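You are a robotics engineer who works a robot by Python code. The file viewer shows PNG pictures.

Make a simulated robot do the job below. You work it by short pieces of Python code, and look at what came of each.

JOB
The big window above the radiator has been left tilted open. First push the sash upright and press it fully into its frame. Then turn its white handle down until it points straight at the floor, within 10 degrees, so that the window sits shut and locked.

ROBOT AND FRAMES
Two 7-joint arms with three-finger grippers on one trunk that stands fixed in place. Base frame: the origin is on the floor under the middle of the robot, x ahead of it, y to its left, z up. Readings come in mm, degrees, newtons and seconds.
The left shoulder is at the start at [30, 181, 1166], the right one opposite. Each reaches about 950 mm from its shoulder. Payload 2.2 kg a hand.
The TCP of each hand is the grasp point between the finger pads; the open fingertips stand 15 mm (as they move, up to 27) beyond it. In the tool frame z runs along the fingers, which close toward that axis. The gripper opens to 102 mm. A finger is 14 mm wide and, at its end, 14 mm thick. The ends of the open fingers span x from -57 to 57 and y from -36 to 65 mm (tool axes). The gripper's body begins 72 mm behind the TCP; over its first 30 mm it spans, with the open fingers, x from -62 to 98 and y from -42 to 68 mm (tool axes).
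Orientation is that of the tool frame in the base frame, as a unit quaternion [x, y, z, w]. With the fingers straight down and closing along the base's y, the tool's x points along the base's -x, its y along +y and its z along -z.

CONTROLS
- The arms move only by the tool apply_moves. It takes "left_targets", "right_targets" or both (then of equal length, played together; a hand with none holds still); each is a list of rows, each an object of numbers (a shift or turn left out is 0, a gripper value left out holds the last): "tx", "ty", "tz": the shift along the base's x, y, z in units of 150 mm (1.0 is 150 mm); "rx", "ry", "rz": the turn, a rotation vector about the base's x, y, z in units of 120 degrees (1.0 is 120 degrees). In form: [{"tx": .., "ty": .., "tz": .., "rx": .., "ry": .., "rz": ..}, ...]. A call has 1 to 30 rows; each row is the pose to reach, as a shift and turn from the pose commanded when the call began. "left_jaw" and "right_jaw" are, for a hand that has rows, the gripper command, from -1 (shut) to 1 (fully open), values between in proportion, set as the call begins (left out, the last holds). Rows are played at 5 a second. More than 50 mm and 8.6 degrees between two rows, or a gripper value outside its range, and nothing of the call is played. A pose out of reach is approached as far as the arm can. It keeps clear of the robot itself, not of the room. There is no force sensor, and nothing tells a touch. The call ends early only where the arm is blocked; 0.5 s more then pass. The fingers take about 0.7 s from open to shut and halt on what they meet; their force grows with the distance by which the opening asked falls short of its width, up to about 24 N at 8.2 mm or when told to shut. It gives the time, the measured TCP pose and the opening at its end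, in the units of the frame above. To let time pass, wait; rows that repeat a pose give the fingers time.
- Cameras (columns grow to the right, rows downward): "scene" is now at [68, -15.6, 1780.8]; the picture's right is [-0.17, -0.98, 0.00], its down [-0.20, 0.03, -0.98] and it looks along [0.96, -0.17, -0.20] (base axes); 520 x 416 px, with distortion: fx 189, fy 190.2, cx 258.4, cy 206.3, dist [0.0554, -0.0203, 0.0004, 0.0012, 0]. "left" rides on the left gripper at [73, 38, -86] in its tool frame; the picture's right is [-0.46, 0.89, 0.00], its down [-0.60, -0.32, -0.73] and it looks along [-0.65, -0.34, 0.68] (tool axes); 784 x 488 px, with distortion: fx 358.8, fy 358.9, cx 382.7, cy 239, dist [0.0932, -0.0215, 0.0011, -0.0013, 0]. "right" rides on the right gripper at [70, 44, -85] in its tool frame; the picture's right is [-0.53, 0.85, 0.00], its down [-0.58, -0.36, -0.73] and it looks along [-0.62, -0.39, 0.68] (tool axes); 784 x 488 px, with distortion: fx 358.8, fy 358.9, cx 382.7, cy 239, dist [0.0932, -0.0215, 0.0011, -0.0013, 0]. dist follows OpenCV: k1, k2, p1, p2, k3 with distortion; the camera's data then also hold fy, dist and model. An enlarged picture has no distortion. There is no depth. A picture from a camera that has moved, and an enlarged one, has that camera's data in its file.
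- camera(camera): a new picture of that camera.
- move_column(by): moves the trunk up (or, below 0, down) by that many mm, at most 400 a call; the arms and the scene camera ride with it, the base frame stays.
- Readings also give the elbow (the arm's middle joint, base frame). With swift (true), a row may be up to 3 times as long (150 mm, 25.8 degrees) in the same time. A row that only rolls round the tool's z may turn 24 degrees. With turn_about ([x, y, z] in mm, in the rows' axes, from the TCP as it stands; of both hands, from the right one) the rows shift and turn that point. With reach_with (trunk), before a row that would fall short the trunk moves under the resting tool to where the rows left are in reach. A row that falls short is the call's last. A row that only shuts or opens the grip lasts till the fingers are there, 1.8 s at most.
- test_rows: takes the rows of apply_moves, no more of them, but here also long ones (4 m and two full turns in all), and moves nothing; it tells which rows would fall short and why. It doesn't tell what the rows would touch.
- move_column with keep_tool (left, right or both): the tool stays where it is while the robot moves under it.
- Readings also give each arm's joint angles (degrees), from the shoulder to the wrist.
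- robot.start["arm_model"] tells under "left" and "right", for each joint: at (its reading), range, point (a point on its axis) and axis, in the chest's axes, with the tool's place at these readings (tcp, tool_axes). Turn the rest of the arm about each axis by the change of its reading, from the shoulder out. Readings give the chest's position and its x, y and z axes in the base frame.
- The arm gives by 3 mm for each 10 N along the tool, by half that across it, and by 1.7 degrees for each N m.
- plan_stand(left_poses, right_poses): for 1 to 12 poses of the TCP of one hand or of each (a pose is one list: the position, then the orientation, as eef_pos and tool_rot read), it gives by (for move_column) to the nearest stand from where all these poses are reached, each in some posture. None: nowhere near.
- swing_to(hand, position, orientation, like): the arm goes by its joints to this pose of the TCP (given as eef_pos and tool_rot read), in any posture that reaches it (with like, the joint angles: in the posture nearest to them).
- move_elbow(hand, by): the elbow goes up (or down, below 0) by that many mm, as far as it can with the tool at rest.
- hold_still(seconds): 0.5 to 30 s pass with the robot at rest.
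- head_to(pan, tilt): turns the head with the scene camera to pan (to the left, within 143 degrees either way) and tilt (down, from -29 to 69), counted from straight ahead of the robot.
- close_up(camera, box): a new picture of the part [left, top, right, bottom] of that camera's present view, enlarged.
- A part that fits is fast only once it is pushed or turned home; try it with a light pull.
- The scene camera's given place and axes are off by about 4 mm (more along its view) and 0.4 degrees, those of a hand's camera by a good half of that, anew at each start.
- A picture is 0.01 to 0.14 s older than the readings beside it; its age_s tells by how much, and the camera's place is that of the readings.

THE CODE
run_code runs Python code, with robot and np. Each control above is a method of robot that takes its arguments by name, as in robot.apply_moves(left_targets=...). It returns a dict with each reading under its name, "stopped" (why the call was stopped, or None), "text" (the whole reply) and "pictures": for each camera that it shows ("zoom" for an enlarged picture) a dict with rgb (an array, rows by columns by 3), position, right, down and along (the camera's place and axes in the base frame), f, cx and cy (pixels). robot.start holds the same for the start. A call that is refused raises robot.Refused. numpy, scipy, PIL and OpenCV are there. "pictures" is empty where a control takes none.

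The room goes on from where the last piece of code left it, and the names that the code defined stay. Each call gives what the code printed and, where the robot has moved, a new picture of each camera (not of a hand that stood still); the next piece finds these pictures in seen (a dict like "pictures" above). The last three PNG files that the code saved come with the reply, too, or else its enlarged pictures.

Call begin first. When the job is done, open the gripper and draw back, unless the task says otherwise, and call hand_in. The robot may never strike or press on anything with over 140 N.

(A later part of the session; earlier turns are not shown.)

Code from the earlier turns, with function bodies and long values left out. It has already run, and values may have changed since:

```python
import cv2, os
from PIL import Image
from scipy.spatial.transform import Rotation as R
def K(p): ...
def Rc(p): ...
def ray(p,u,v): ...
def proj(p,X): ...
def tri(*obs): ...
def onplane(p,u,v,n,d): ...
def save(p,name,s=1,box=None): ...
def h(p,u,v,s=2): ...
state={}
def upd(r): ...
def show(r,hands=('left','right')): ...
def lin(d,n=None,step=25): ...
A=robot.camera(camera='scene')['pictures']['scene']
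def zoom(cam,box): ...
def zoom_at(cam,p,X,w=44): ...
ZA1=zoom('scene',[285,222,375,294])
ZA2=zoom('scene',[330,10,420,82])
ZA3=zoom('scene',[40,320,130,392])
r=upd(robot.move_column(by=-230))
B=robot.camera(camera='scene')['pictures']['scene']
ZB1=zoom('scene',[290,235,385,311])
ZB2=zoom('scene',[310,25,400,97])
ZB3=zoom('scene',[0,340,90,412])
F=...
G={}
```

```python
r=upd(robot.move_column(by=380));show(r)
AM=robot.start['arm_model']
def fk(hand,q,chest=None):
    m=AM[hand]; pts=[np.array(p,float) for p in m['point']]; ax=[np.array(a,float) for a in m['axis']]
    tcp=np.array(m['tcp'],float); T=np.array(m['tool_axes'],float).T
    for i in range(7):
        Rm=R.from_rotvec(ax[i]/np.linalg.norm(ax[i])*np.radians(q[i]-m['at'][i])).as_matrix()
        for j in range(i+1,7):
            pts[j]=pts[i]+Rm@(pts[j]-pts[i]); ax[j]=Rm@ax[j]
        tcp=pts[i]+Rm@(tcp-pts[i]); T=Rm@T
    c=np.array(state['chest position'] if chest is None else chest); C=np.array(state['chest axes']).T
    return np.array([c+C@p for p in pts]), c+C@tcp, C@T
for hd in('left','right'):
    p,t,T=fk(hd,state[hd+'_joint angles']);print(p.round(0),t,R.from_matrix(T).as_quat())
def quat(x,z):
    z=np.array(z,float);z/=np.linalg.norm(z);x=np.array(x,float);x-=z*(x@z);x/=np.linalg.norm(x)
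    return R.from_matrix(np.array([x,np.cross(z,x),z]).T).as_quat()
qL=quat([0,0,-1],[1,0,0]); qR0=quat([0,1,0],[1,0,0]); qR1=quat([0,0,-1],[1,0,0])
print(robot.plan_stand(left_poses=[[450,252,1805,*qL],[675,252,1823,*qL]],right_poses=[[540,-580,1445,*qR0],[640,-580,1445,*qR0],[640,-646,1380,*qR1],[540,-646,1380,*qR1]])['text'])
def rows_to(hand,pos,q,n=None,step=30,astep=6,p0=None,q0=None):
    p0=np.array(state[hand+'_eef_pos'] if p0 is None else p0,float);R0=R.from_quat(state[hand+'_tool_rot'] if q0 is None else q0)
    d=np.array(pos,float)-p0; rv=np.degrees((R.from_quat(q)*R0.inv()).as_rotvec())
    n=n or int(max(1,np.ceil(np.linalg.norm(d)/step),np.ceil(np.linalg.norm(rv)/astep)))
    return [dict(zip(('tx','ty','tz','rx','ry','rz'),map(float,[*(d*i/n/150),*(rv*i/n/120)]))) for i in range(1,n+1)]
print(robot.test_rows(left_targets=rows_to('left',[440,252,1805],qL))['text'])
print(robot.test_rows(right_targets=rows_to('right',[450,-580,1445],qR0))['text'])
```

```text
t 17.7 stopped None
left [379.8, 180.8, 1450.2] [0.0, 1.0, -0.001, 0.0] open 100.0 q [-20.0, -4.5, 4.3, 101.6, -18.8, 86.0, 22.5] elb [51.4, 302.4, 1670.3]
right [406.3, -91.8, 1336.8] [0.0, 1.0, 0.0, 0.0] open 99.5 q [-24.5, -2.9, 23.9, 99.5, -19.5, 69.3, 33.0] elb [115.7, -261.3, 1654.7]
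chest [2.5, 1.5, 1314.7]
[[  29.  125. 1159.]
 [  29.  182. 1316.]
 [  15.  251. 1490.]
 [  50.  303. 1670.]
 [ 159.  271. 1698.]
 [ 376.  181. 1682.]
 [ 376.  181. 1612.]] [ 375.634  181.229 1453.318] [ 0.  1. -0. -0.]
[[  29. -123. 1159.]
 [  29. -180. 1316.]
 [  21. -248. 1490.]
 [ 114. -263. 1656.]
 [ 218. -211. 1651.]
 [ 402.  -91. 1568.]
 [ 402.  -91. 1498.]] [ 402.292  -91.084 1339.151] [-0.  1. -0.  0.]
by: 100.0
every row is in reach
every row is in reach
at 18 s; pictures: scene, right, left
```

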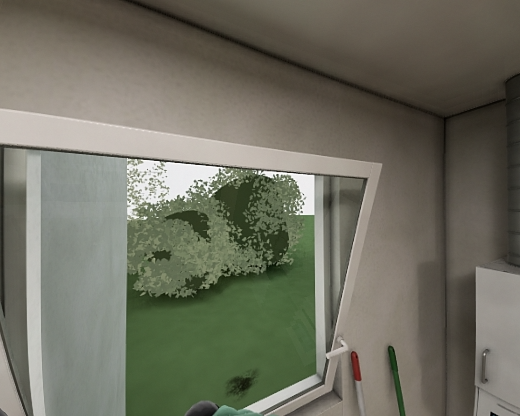

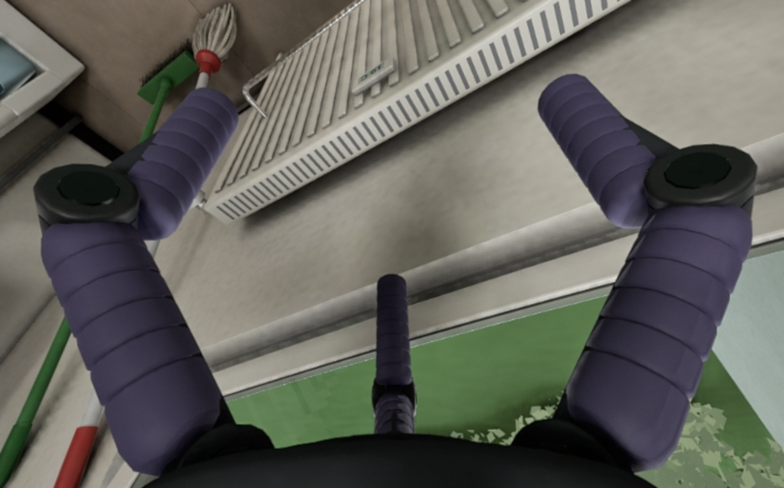

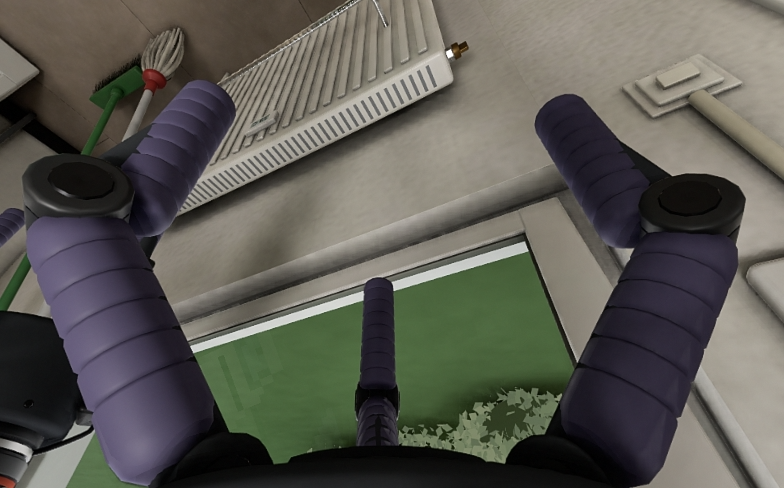

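```python
def row(hand,pos,q):
    return rows_to(hand,pos,q,n=1)[0]
print(robot.test_rows(left_targets=[row('left',p,qL) for p in ([440,252,1805],[500,252,1805],[600,252,1820],[680,252,1823])])['text'])
print(robot.test_rows(left_targets=[row('left',p,qL) for p in ([440,252,1705],[500,252,1705],[600,252,1720],[680,252,1723])])['text'])
def qturn(a,q=qR0): return (R.from_rotvec([-np.radians(a),0,0])*R.from_quat(q)).as_quat()
def pturn(a,x=640,rr=65): return [x,-645+rr*np.cos(np.radians(a)),1445-rr*np.sin(np.radians(a))]
rows=[row('right',[450,-580,1445],qR0)]+[row('right',pturn(a),qturn(a)) for a in (0,30,60,90,100)]+[row('right',pturn(90,540),qturn(90))]
print(robot.test_rows(right_targets=rows)['text'])
print(robot.plan_stand(left_poses=[[450,252,1805,*qL],[675,252,1823,*qL]])['text'])
print(robot.plan_stand(right_poses=[[540,-580,1445,*qR0],[640,-580,1445,*qR0],[640,-646,1380,*qR1],[540,-646,1380,*qR1]])['text'])
```

```text
every row is in reach
every row is in reach
every row is in reach
by: 100.0
by: 0.0
at 18 s; pictures: scene
```

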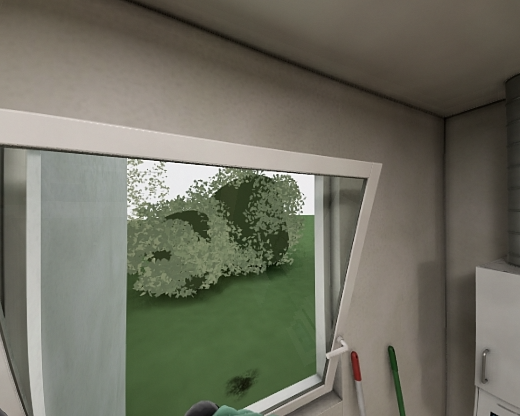

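```python
print('boiler',tri(h(A,957,343),h(B,951,346)))
r=upd(robot.move_column(by=80));show(r)
rows=rows_to('left',[410,252,1800],qL)
print(len(rows),robot.test_rows(left_targets=rows)['text'])
r=upd(robot.apply_moves(left_targets=rows,left_jaw=-1));show(r)
robot.head_to(pan=0,tilt=20)
```

```text
boiler (array([  408.589, -1168.435,  1706.77 ]), [0.9, 0.9])
t 19.4 stopped None
left [381.1, 181.0, 1532.1] [0.0, 1.0, -0.001, 0.0] open 100.0 q [-20.0, -3.8, 2.9, 102.2, -18.8, 86.0, 22.6] elb [50.9, 304.3, 1751.5]
right [406.2, -91.5, 1417.1] [0.0, 1.0, 0.0, 0.0] open 99.5 q [-24.5, -2.6, 23.1, 100.0, -19.5, 69.2, 33.0] elb [112.7, -261.9, 1737.7]
chest [3.9, 0.1, 1393.7]
16 every row is in reach
t 23.2 stopped None
left [408.9, 253.2, 1797.8] [-0.001, 0.707, 0.0, 0.707] open 0.1 q [-26.2, -35.6, 3.9, 115.8, -78.4, 26.8, 57.0] elb [-127.5, 365.4, 1680.3]
right [406.8, -91.2, 1417.4] [0.0, 1.0, 0.0, 0.0] open 99.5 q [-24.5, -2.4, 23.1, 99.9, -19.5, 69.3, 33.0] elb [115.0, -265.0, 1735.2]
chest [1.3, 2.0, 1395.5]
at 24 s; pictures: scene, right, left
```

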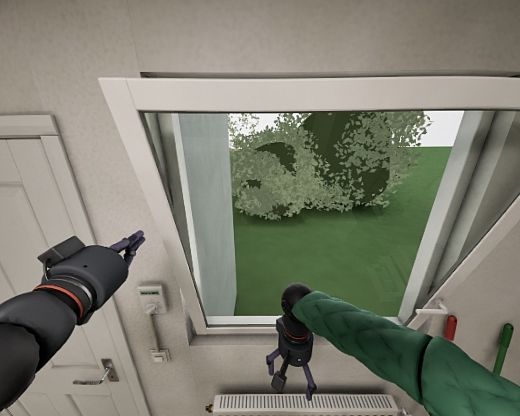

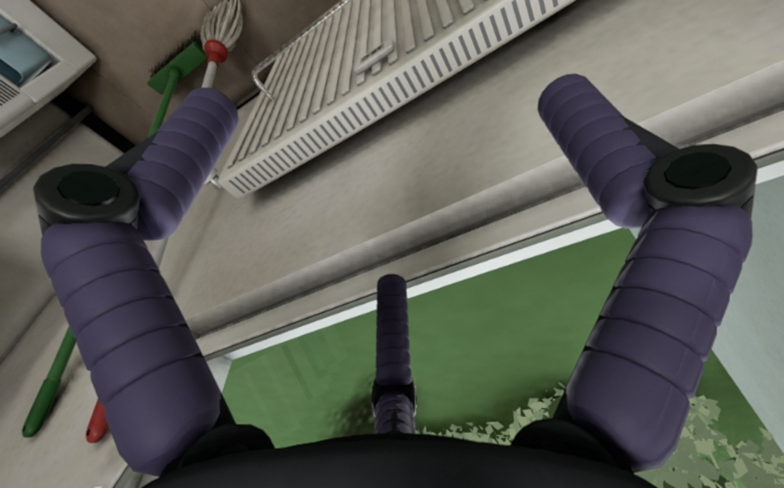

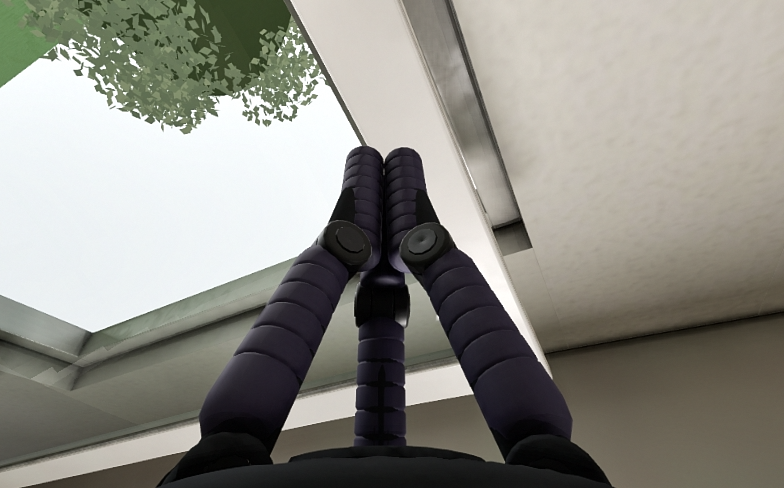

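```python
L1=seen['left']; SC1=seen['scene']
rows=rows_to('right',[450,-570,1440],qR0)
print(len(rows),robot.test_rows(right_targets=rows)['text'])
r=upd(robot.apply_moves(right_targets=rows));show(r)
robot.head_to(pan=-15,tilt=25)
# check sash model in left picture
hinge=np.array([680,1173.]);th0=np.radians(13.5)
def sashpt(s,y,th=th0,off=0): return np.array([hinge[0]-s*np.sin(th)-off*np.cos(th),y,hinge[1]+s*np.cos(th)-off*np.sin(th)])
def overlay(p,lines,name,s=2,pts=()):
    im=cv2.resize(np.ascontiguousarray(p['rgb']),None,fx=s,fy=s,interpolation=cv2.INTER_CUBIC)
    for a,b in lines:
        X=np.linspace(a,b,60); Xc=(X-p['position'])@Rc(p); ok=(Xc[:,2]>10)&(np.hypot(Xc[:,0],Xc[:,1])<1.8*Xc[:,2])
        if ok.any():
            for u,v in proj(p,X[ok]): cv2.circle(im,(int((u+.5)*s),int((v+.5)*s)),1,(255,0,0),-1)
    for X in pts:
        u,v=proj(p,X)[0]; cv2.circle(im,(int((u+.5)*s),int((v+.5)*s)),4,(0,255,255),1)
    Image.fromarray(im).save(name)
def sashlines(th): return [(sashpt(0,y,th),sashpt(941,y,th)) for y in (275,228,-623,-669)]+[(sashpt(s,275,th),sashpt(s,-669,th)) for s in(0,46,895,941)]
overlay(L1,sashlines(th0),'a.png',1.5)
```

```text
20 every row is in reach
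t 29.8 stopped None
left [408.6, 251.2, 1800.8] [-0.002, 0.707, 0.002, 0.707] open 0.1 q [-26.2, -35.6, 3.9, 115.8, -78.4, 26.9, 56.9] elb [-128.6, 367.5, 1680.5]
right [448.4, -569.7, 1440.0] [0.501, 0.501, 0.499, 0.499] open 99.5 q [61.7, -12.1, 40.7, 93.5, 105.8, 66.3, -55.4] elb [69.9, -361.3, 1681.9]
chest [1.1, -1.3, 1394.5]
at 31 s; pictures: scene, right, left, a.png
```

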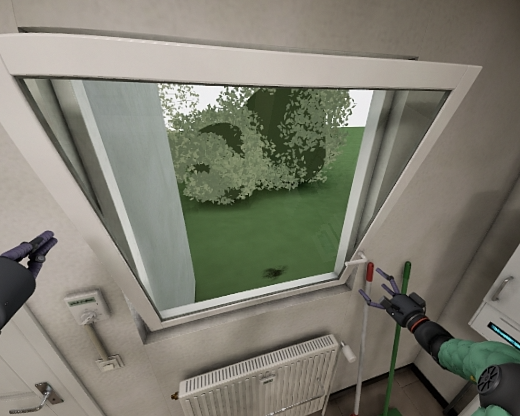

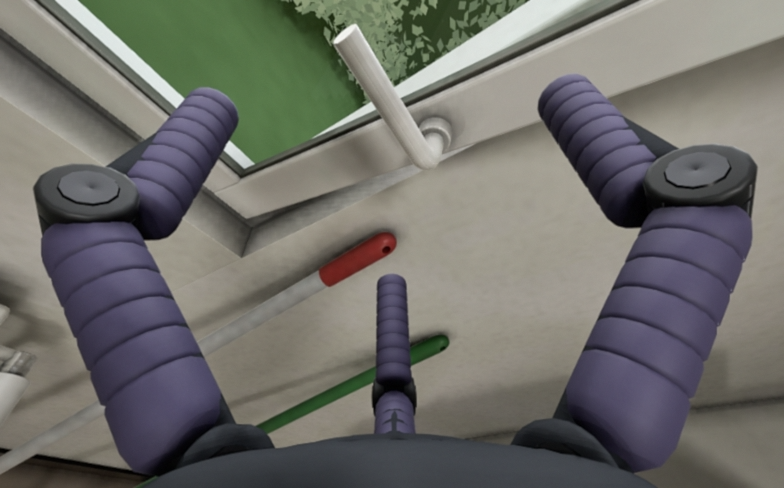

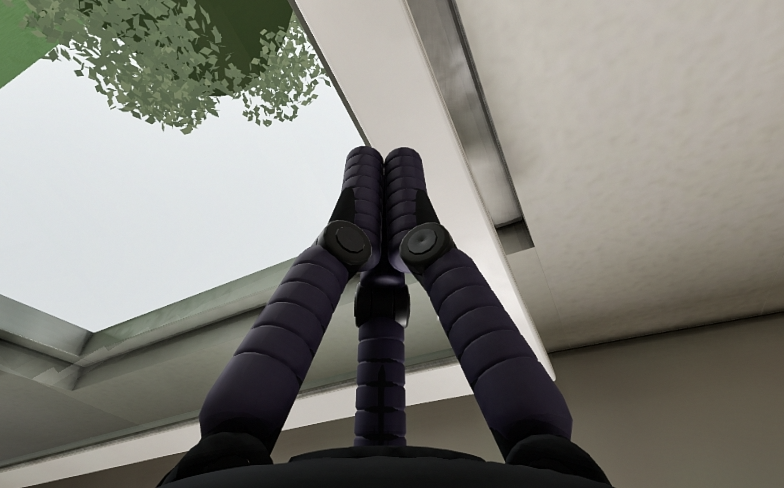

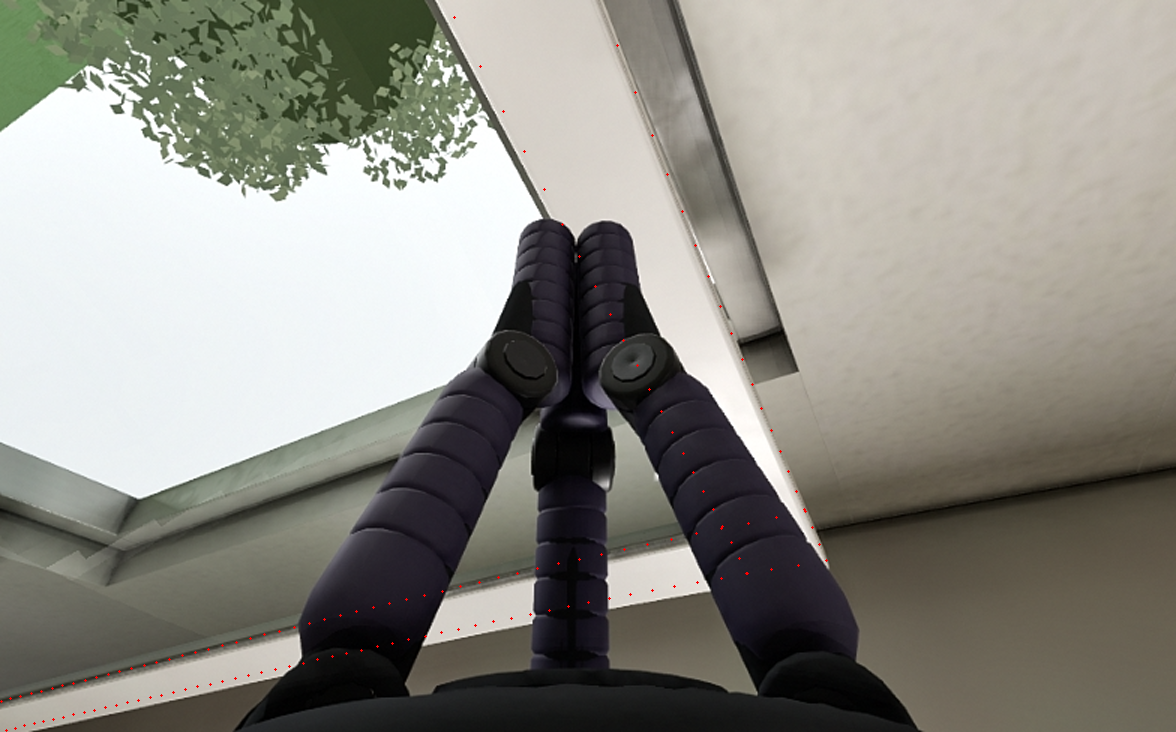

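```python
R1=seen['right']
for k,uv in {'handle tip':(346,34),'rose front':(435,134),'sash BR':(248,218),'sash BR joint':(217,190),'recess BR front':(242,257),'mop hole':(386,249)}.items():
    print(k,tri(*F[k],(R1,*uv)))
# fingertip of shut left hand
print(proj(L1,[np.array([408.9+d,253.2,1797.8]) for d in (0,15,20,27)]))
r=upd(robot.apply_moves(left_targets=rows_to('left',[485,250,1803],qL,step=15)));show(r)
robot.head_to(pan=15,tilt=20)
p=robot.camera(camera='scene')['pictures']['scene']
z=zoom_at('scene',p,[520,250,1803],44);save(z,'a.png',2)
```

```text
handle tip (array([ 576.68 , -545.588, 1426.517]), [1.8, 2.5, 4.2])
rose front (array([ 591.738, -632.902, 1438.951]), [0.3, 3.1, 3.3])
sash BR (array([ 683.077, -671.081, 1175.045]), [3.2, 2.0, 5.1])
sash BR joint (array([ 682.995, -623.211, 1177.14 ]), [3.9, 3.2, 6.9])
recess BR front (array([ 653.813, -698.978, 1146.416]), [2.3, 2.1, 4.3])
mop hole (array([ 627.686, -754.786, 1322.697]), [1.4, 1.9, 3.3])
[[376.453 209.895]
 [376.833 181.366]
 [376.945 172.813]
 [377.09  161.531]]
t 33.6 stopped None
left [486.2, 250.5, 1801.3] [0.003, 0.707, -0.002, 0.707] open 0.1 q [-17.7, -26.1, 6.9, 107.1, -82.7, 17.5, 62.3] elb [-72.8, 333.3, 1722.1]
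right [448.9, -569.6, 1440.1] [0.501, 0.501, 0.499, 0.499] open 99.5 q [61.7, -12.1, 40.7, 93.6, 105.8, 66.3, -55.4] elb [69.9, -361.3, 1681.9]
chest [1.5, -1.4, 1394.5]
at 35 s; pictures: scene, left, a.png
```

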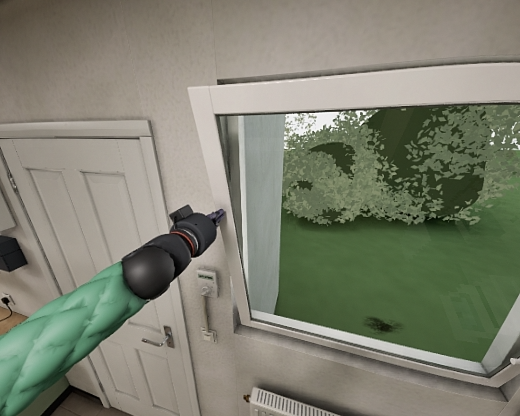

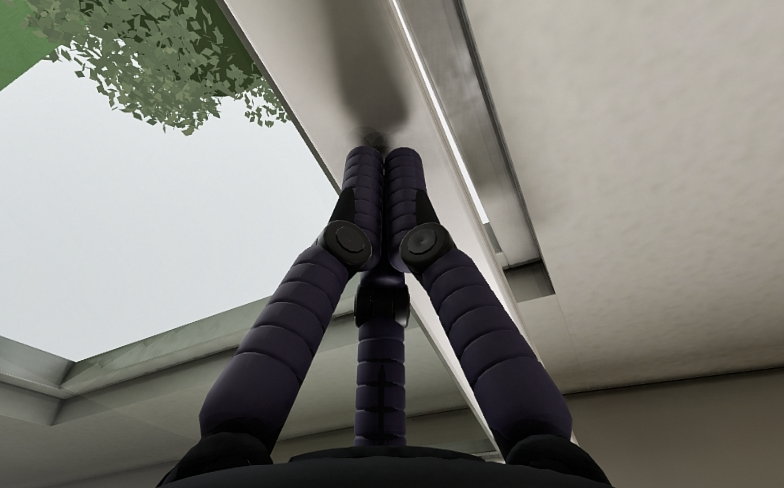

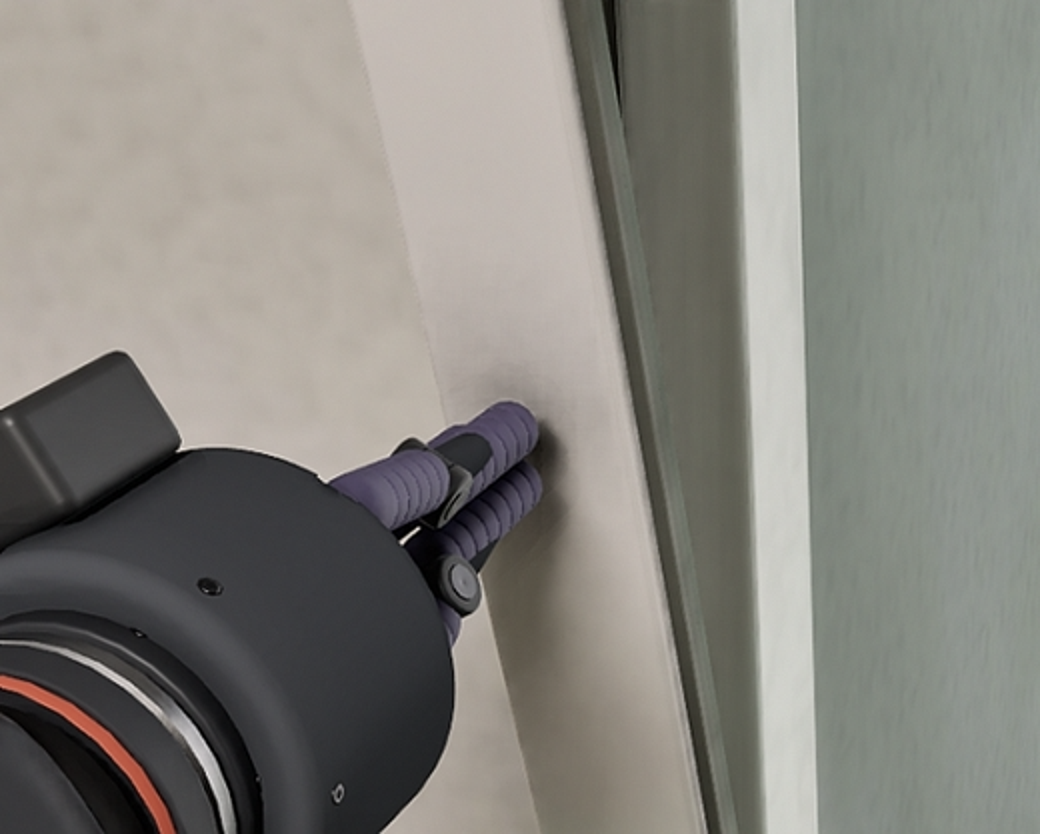

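```python
cmd={'left':(np.array([485,250,1803.]),qL),'right':(np.array([450,-570,1440.]),qR0)}
def path_rows(hand,poses):
    p0,q0=cmd[hand]
    return [rows_to(hand,p,q,n=1,p0=p0,q0=q0)[0] for p,q in poses]
def go(hand,poses,jaw=None,test=False):
    rows=path_rows(hand,poses)
    if test: return robot.test_rows(**{hand+'_targets':rows})['text']
    kw={hand+'_targets':rows}
    if jaw is not None: kw[hand+'_jaw']=jaw
    r=upd(robot.apply_moves(**kw)); cmd[hand]=(np.array(poses[-1][0],float),poses[-1][1])
    show(r); print('err',np.array(r[hand+'_eef_pos'])-cmd[hand][0], np.degrees((R.from_quat(r[hand+'_tool_rot'])*R.from_quat(cmd[hand][1]).inv()).as_rotvec()))
    if r['stopped']: print(r['text'])
    return r
def pushpose(deg): return (sashpt(648,250,np.radians(deg))-[27,0,0],qL)
poses=[pushpose(d) for d in np.arange(14.4,6.9,-0.4)]
print(len(poses),poses[0][0],poses[-1][0],go('left',poses,test=True))
r=go('left',poses)
robot.head_to(pan=-10,tilt=22)
```

```text
19 [ 491.849  250.    1800.642] [ 571.784  250.    1815.89 ] every row is in reach
t 39.3 stopped None
left [560.3, 250.0, 1814.8] [0.004, 0.706, -0.002, 0.708] open 0.1 q [-13.9, -14.4, 7.9, 95.1, -83.5, 13.5, 63.2] elb [2.5, 316.6, 1744.4]
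right [445.3, -569.7, 1441.8] [0.501, 0.5, 0.501, 0.499] open 99.5 q [61.6, -12.0, 40.7, 93.5, 105.9, 66.3, -55.5] elb [69.8, -365.1, 1677.0]
chest [-2.5, -1.7, 1395.1]
err [-11.484   0.     -1.09 ] [ 0.162 -0.162 -0.486]
at 41 s; pictures: scene, right, left
```

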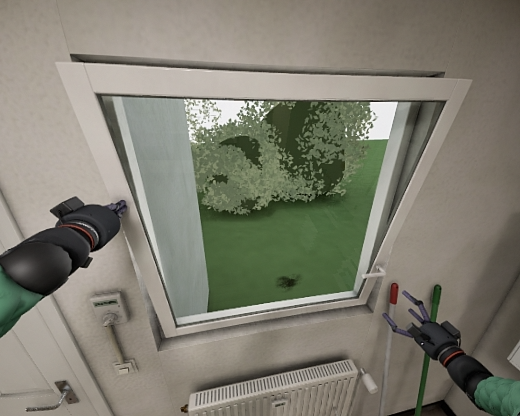

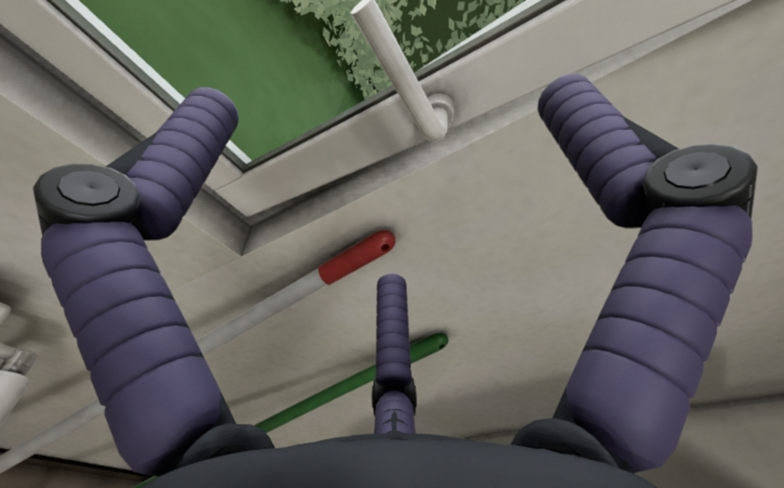

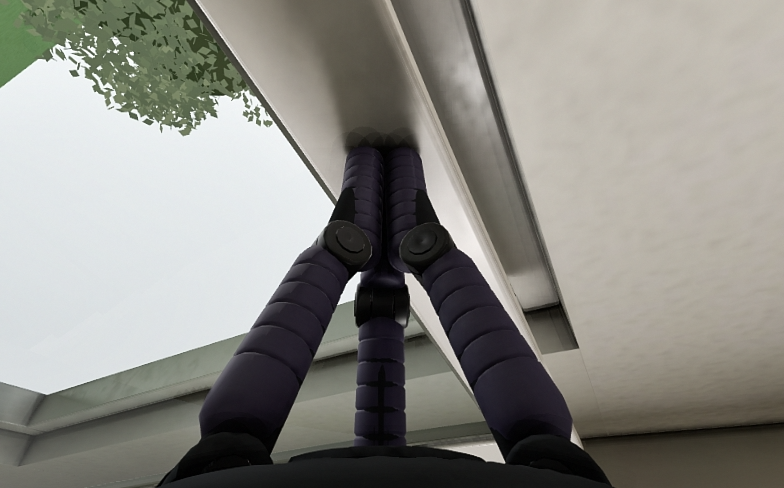

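```python
poses=[pushpose(d) for d in np.arange(6.8,1.5,-0.4)]
print(len(poses),poses[0][0],poses[-1][0],go('left',poses,test=True))
r=go('left',poses)
p=robot.camera(camera='scene')['pictures']['scene']
z=zoom_at('scene',p,sashpt(941,-669,np.radians(2)),44);save(z,'a.png',2)
```

```text
14 [ 576.274  250.    1816.442] [ 634.907  250.    1820.747] every row is in reach
t 43.9 stopped None
left [628.0, 251.1, 1822.0] [0.004, 0.704, -0.003, 0.71] open 0.1 q [-11.7, -3.3, 5.5, 85.4, -79.0, 11.1, 58.6] elb [65.4, 300.5, 1747.2]
right [444.7, -572.2, 1439.4] [0.501, 0.5, 0.5, 0.498] open 99.5 q [61.6, -12.0, 40.7, 93.5, 105.9, 66.3, -55.5] elb [69.8, -365.1, 1677.0]
chest [-1.8, -1.3, 1394.7]
err [-6.907  1.1    1.253] [ 0.081 -0.486 -0.567]
at 44 s; pictures: scene, left, a.png
```

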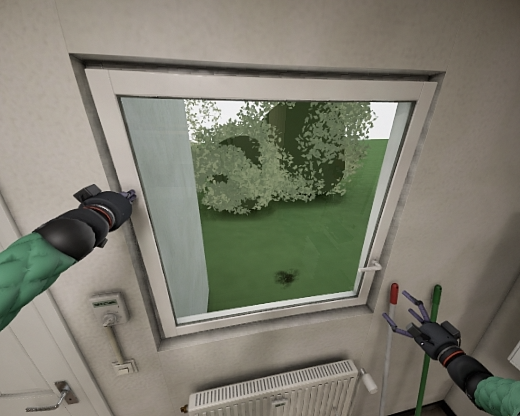

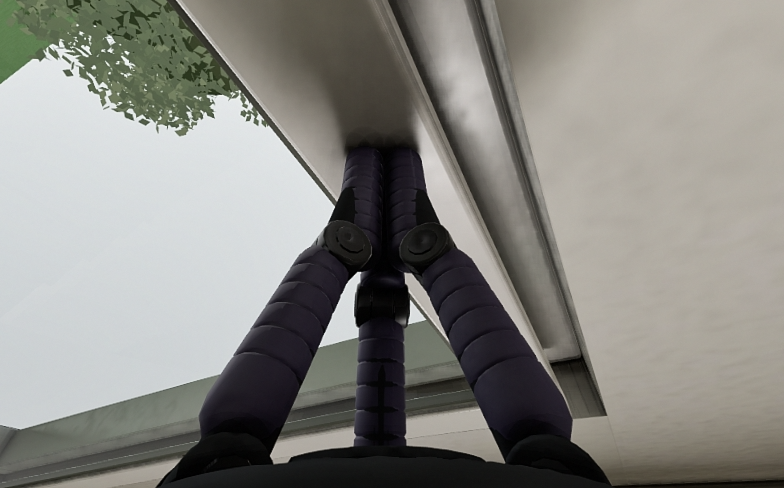

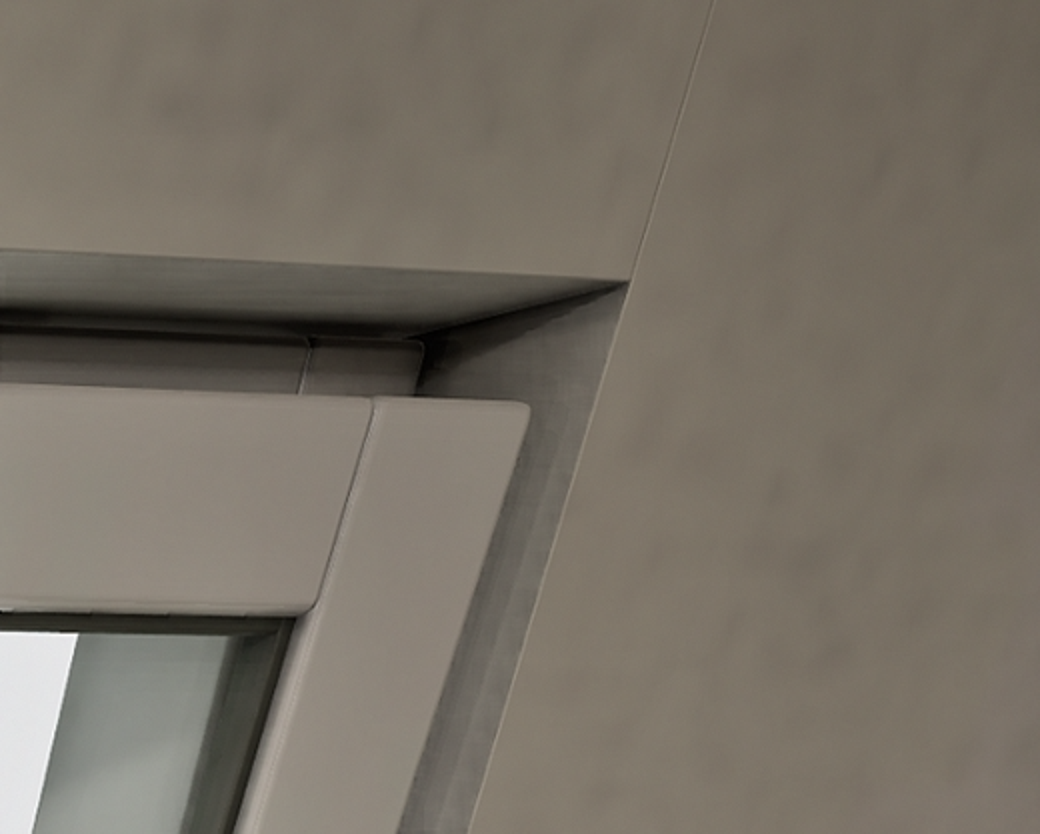

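```python
print('TR now',onplane(*h(z,531,403),[0,1,0],-670), 'recess',onplane(*h(z,629,281),[0,1,0],-696))
log=[]
def quiet(hand,poses,jaw=None):
    rows=path_rows(hand,poses); kw={hand+'_targets':rows}
    if jaw is not None: kw[hand+'_jaw']=jaw
    r=upd(robot.apply_moves(**kw)); cmd[hand]=(np.array(poses[-1][0],float),poses[-1][1])
    e=np.array(r[hand+'_eef_pos'])-cmd[hand][0]
    print(r['t'],'cmd',cmd[hand][0].round(1),'at',r[hand+'_eef_pos'],'err',e.round(1),'rot',np.degrees((R.from_quat(r[hand+'_tool_rot'])*R.from_quat(cmd[hand][1]).inv()).as_rotvec()).round(1),'open',r[hand+'_opening'],'chest',r['chest position'],r['stopped'])
    return r,e
for x in np.arange(640,676,5):
    r,e=quiet('left',[([x-2.5,250,1821],qL),([x,250,1821],qL)])
    if r['stopped'] or e[0]<-16: break
p=robot.camera(camera='scene')['pictures']['scene']
z=zoom_at('scene',p,sashpt(941,-669,np.radians(2)),44);save(z,'a.png',2)
```

```text
TR now [ 646.977 -670.    2118.994] recess [ 653.268 -696.    2148.011]
44.8 cmd [ 640.  250. 1821.] at [633.0, 250.4, 1822.9] err [-7.   0.4  1.9] rot [ 0.1 -0.4 -0.7] open 0.1 chest [-1.9, -1.1, 1394.6] None
45.7 cmd [ 645.  250. 1821.] at [638.6, 249.6, 1822.4] err [-6.4 -0.4  1.4] rot [ 0.1 -0.4 -0.6] open 0.1 chest [-1.8, -1.1, 1394.6] None
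46.4 cmd [ 650.  250. 1821.] at [644.4, 250.1, 1824.2] err [-5.6  0.1  3.2] rot [ 0.2 -0.5 -0.6] open 0.1 chest [-1.3, -1.5, 1394.6] None
47.4 cmd [ 655.  250. 1821.] at [648.9, 251.2, 1823.7] err [-6.1  1.2  2.7] rot [ 0.1 -0.3 -0.4] open 0.1 chest [-1.5, -1.4, 1394.7] None
48.3 cmd [ 660.  250. 1821.] at [653.2, 249.7, 1824.4] err [-6.8 -0.3  3.4] rot [ 0.1 -0.3 -0.4] open 0.1 chest [-1.3, -1.2, 1394.7] None
49.0 cmd [ 665.  250. 1821.] at [654.0, 249.4, 1823.5] err [-11.   -0.6   2.5] rot [ 0.1 -0.2 -0.1] open 0.1 chest [-2.7, -1.6, 1394.7] None
49.6 cmd [ 670.  250. 1821.] at [654.0, 249.4, 1823.5] err [-16.   -0.6   2.5] rot [ 0.1  0.  -0.2] open 0.1 chest [-4.0, -2.4, 1394.7] None
50.2 cmd [ 675.  250. 1821.] at [654.0, 249.4, 1823.6] err [-21.   -0.6   2.6] rot [ 0.1  0.  -0.2] open 0.1 chest [-5.6, -2.5, 1394.5] None
at 50 s; pictures: scene, right, left, a.png
```

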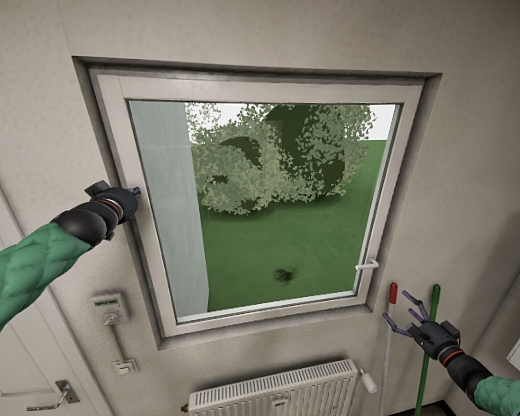

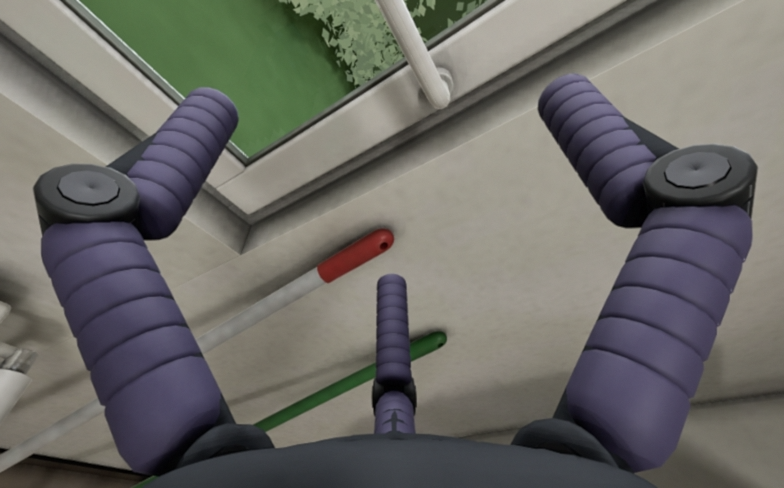

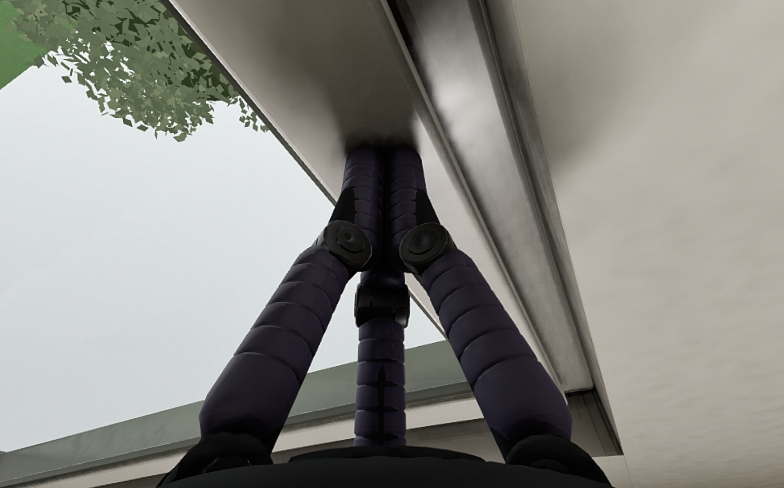

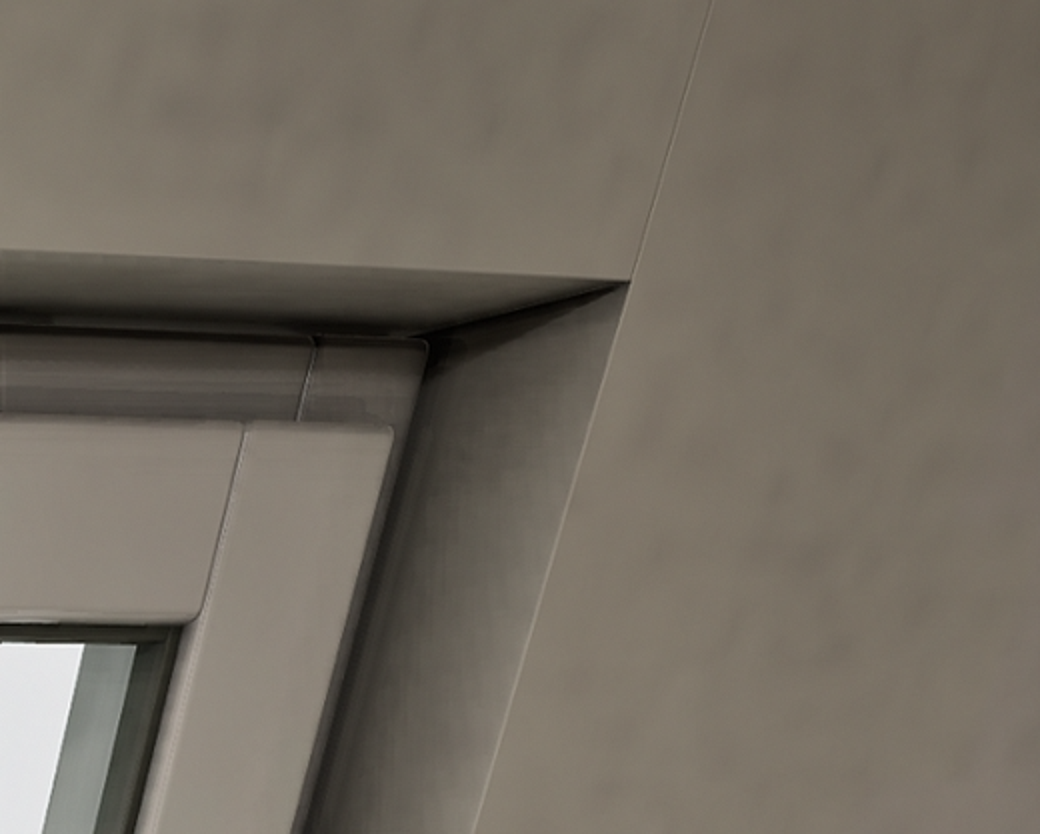

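```python
print('TR now',onplane(*h(z,394,427),[0,1,0],-670))
r,e=quiet('left',[([670,250,1821],qL)])
def line(hand,pos,q=None,step=15,astep=5):
    p0,q0=cmd[hand]; q=q0 if q is None else q
    pos=np.array(pos,float); rv=(R.from_quat(q)*R.from_quat(q0).inv()).as_rotvec()
    n=int(max(1,np.ceil(np.linalg.norm(pos-p0)/step),np.ceil(np.degrees(np.linalg.norm(rv))/astep)))
    return [(p0+(pos-p0)*i/n,(R.from_rotvec(rv*i/n)*R.from_quat(q0)).as_quat()) for i in range(1,n+1)]
r=go('right',line('right',[540,-530,1445]))
R2=robot.camera(camera='right')['pictures']['right']; save(R2,'a.png',2)
r=go('right',line('right',[580,-585,1445]))
R3=robot.camera(camera='right')['pictures']['right']; save(R3,'b.png',2)
robot.head_to(pan=-35,tilt=30)
p=robot.camera(camera='scene')['pictures']['scene']
ZC=zoom_at('scene',p,[640,-600,1445],44);save(ZC,'c.png',2)
```

```text
TR now [ 685.529 -670.    2119.847]
50.7 cmd [ 670.  250. 1821.] at [654.0, 249.4, 1823.6] err [-16.   -0.6   2.6] rot [ 0.1  0.  -0.2] open 0.1 chest [-5.0, -3.2, 1393.8] None
t 53.3 stopped None
left [654.0, 249.4, 1823.6] [0.002, 0.707, -0.001, 0.707] open 0.1 q [-11.1, 3.1, 2.5, 81.2, -73.0, 11.4, 52.7] elb [94.6, 294.5, 1747.7]
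right [537.2, -530.3, 1446.1] [0.5, 0.499, 0.501, 0.499] open 99.5 q [47.5, -8.3, 41.8, 89.1, 116.1, 55.3, -60.9] elb [102.4, -361.9, 1673.9]
chest [-3.9, -1.7, 1393.8]
err [-2.8 -0.3  1.1] [ 0.172 -0.057  0.057]
t 54.7 stopped None
left [654.0, 249.4, 1823.6] [0.002, 0.707, -0.001, 0.707] open 0.1 q [-11.0, 3.0, 2.5, 81.3, -72.9, 11.4, 52.6] elb [93.3, 296.5, 1749.0]
right [578.1, -585.0, 1445.3] [0.499, 0.5, 0.503, 0.498] open 99.5 q [48.1, 3.3, 36.5, 77.0, 111.6, 53.4, -53.8] elb [132.9, -398.2, 1641.5]
chest [-3.6, -2.1, 1393.8]
err [-1.9  0.   0.3] [ 0.229 -0.115  0.344]
at 56 s; pictures: scene, right, left, a.png, b.png, c.png
```

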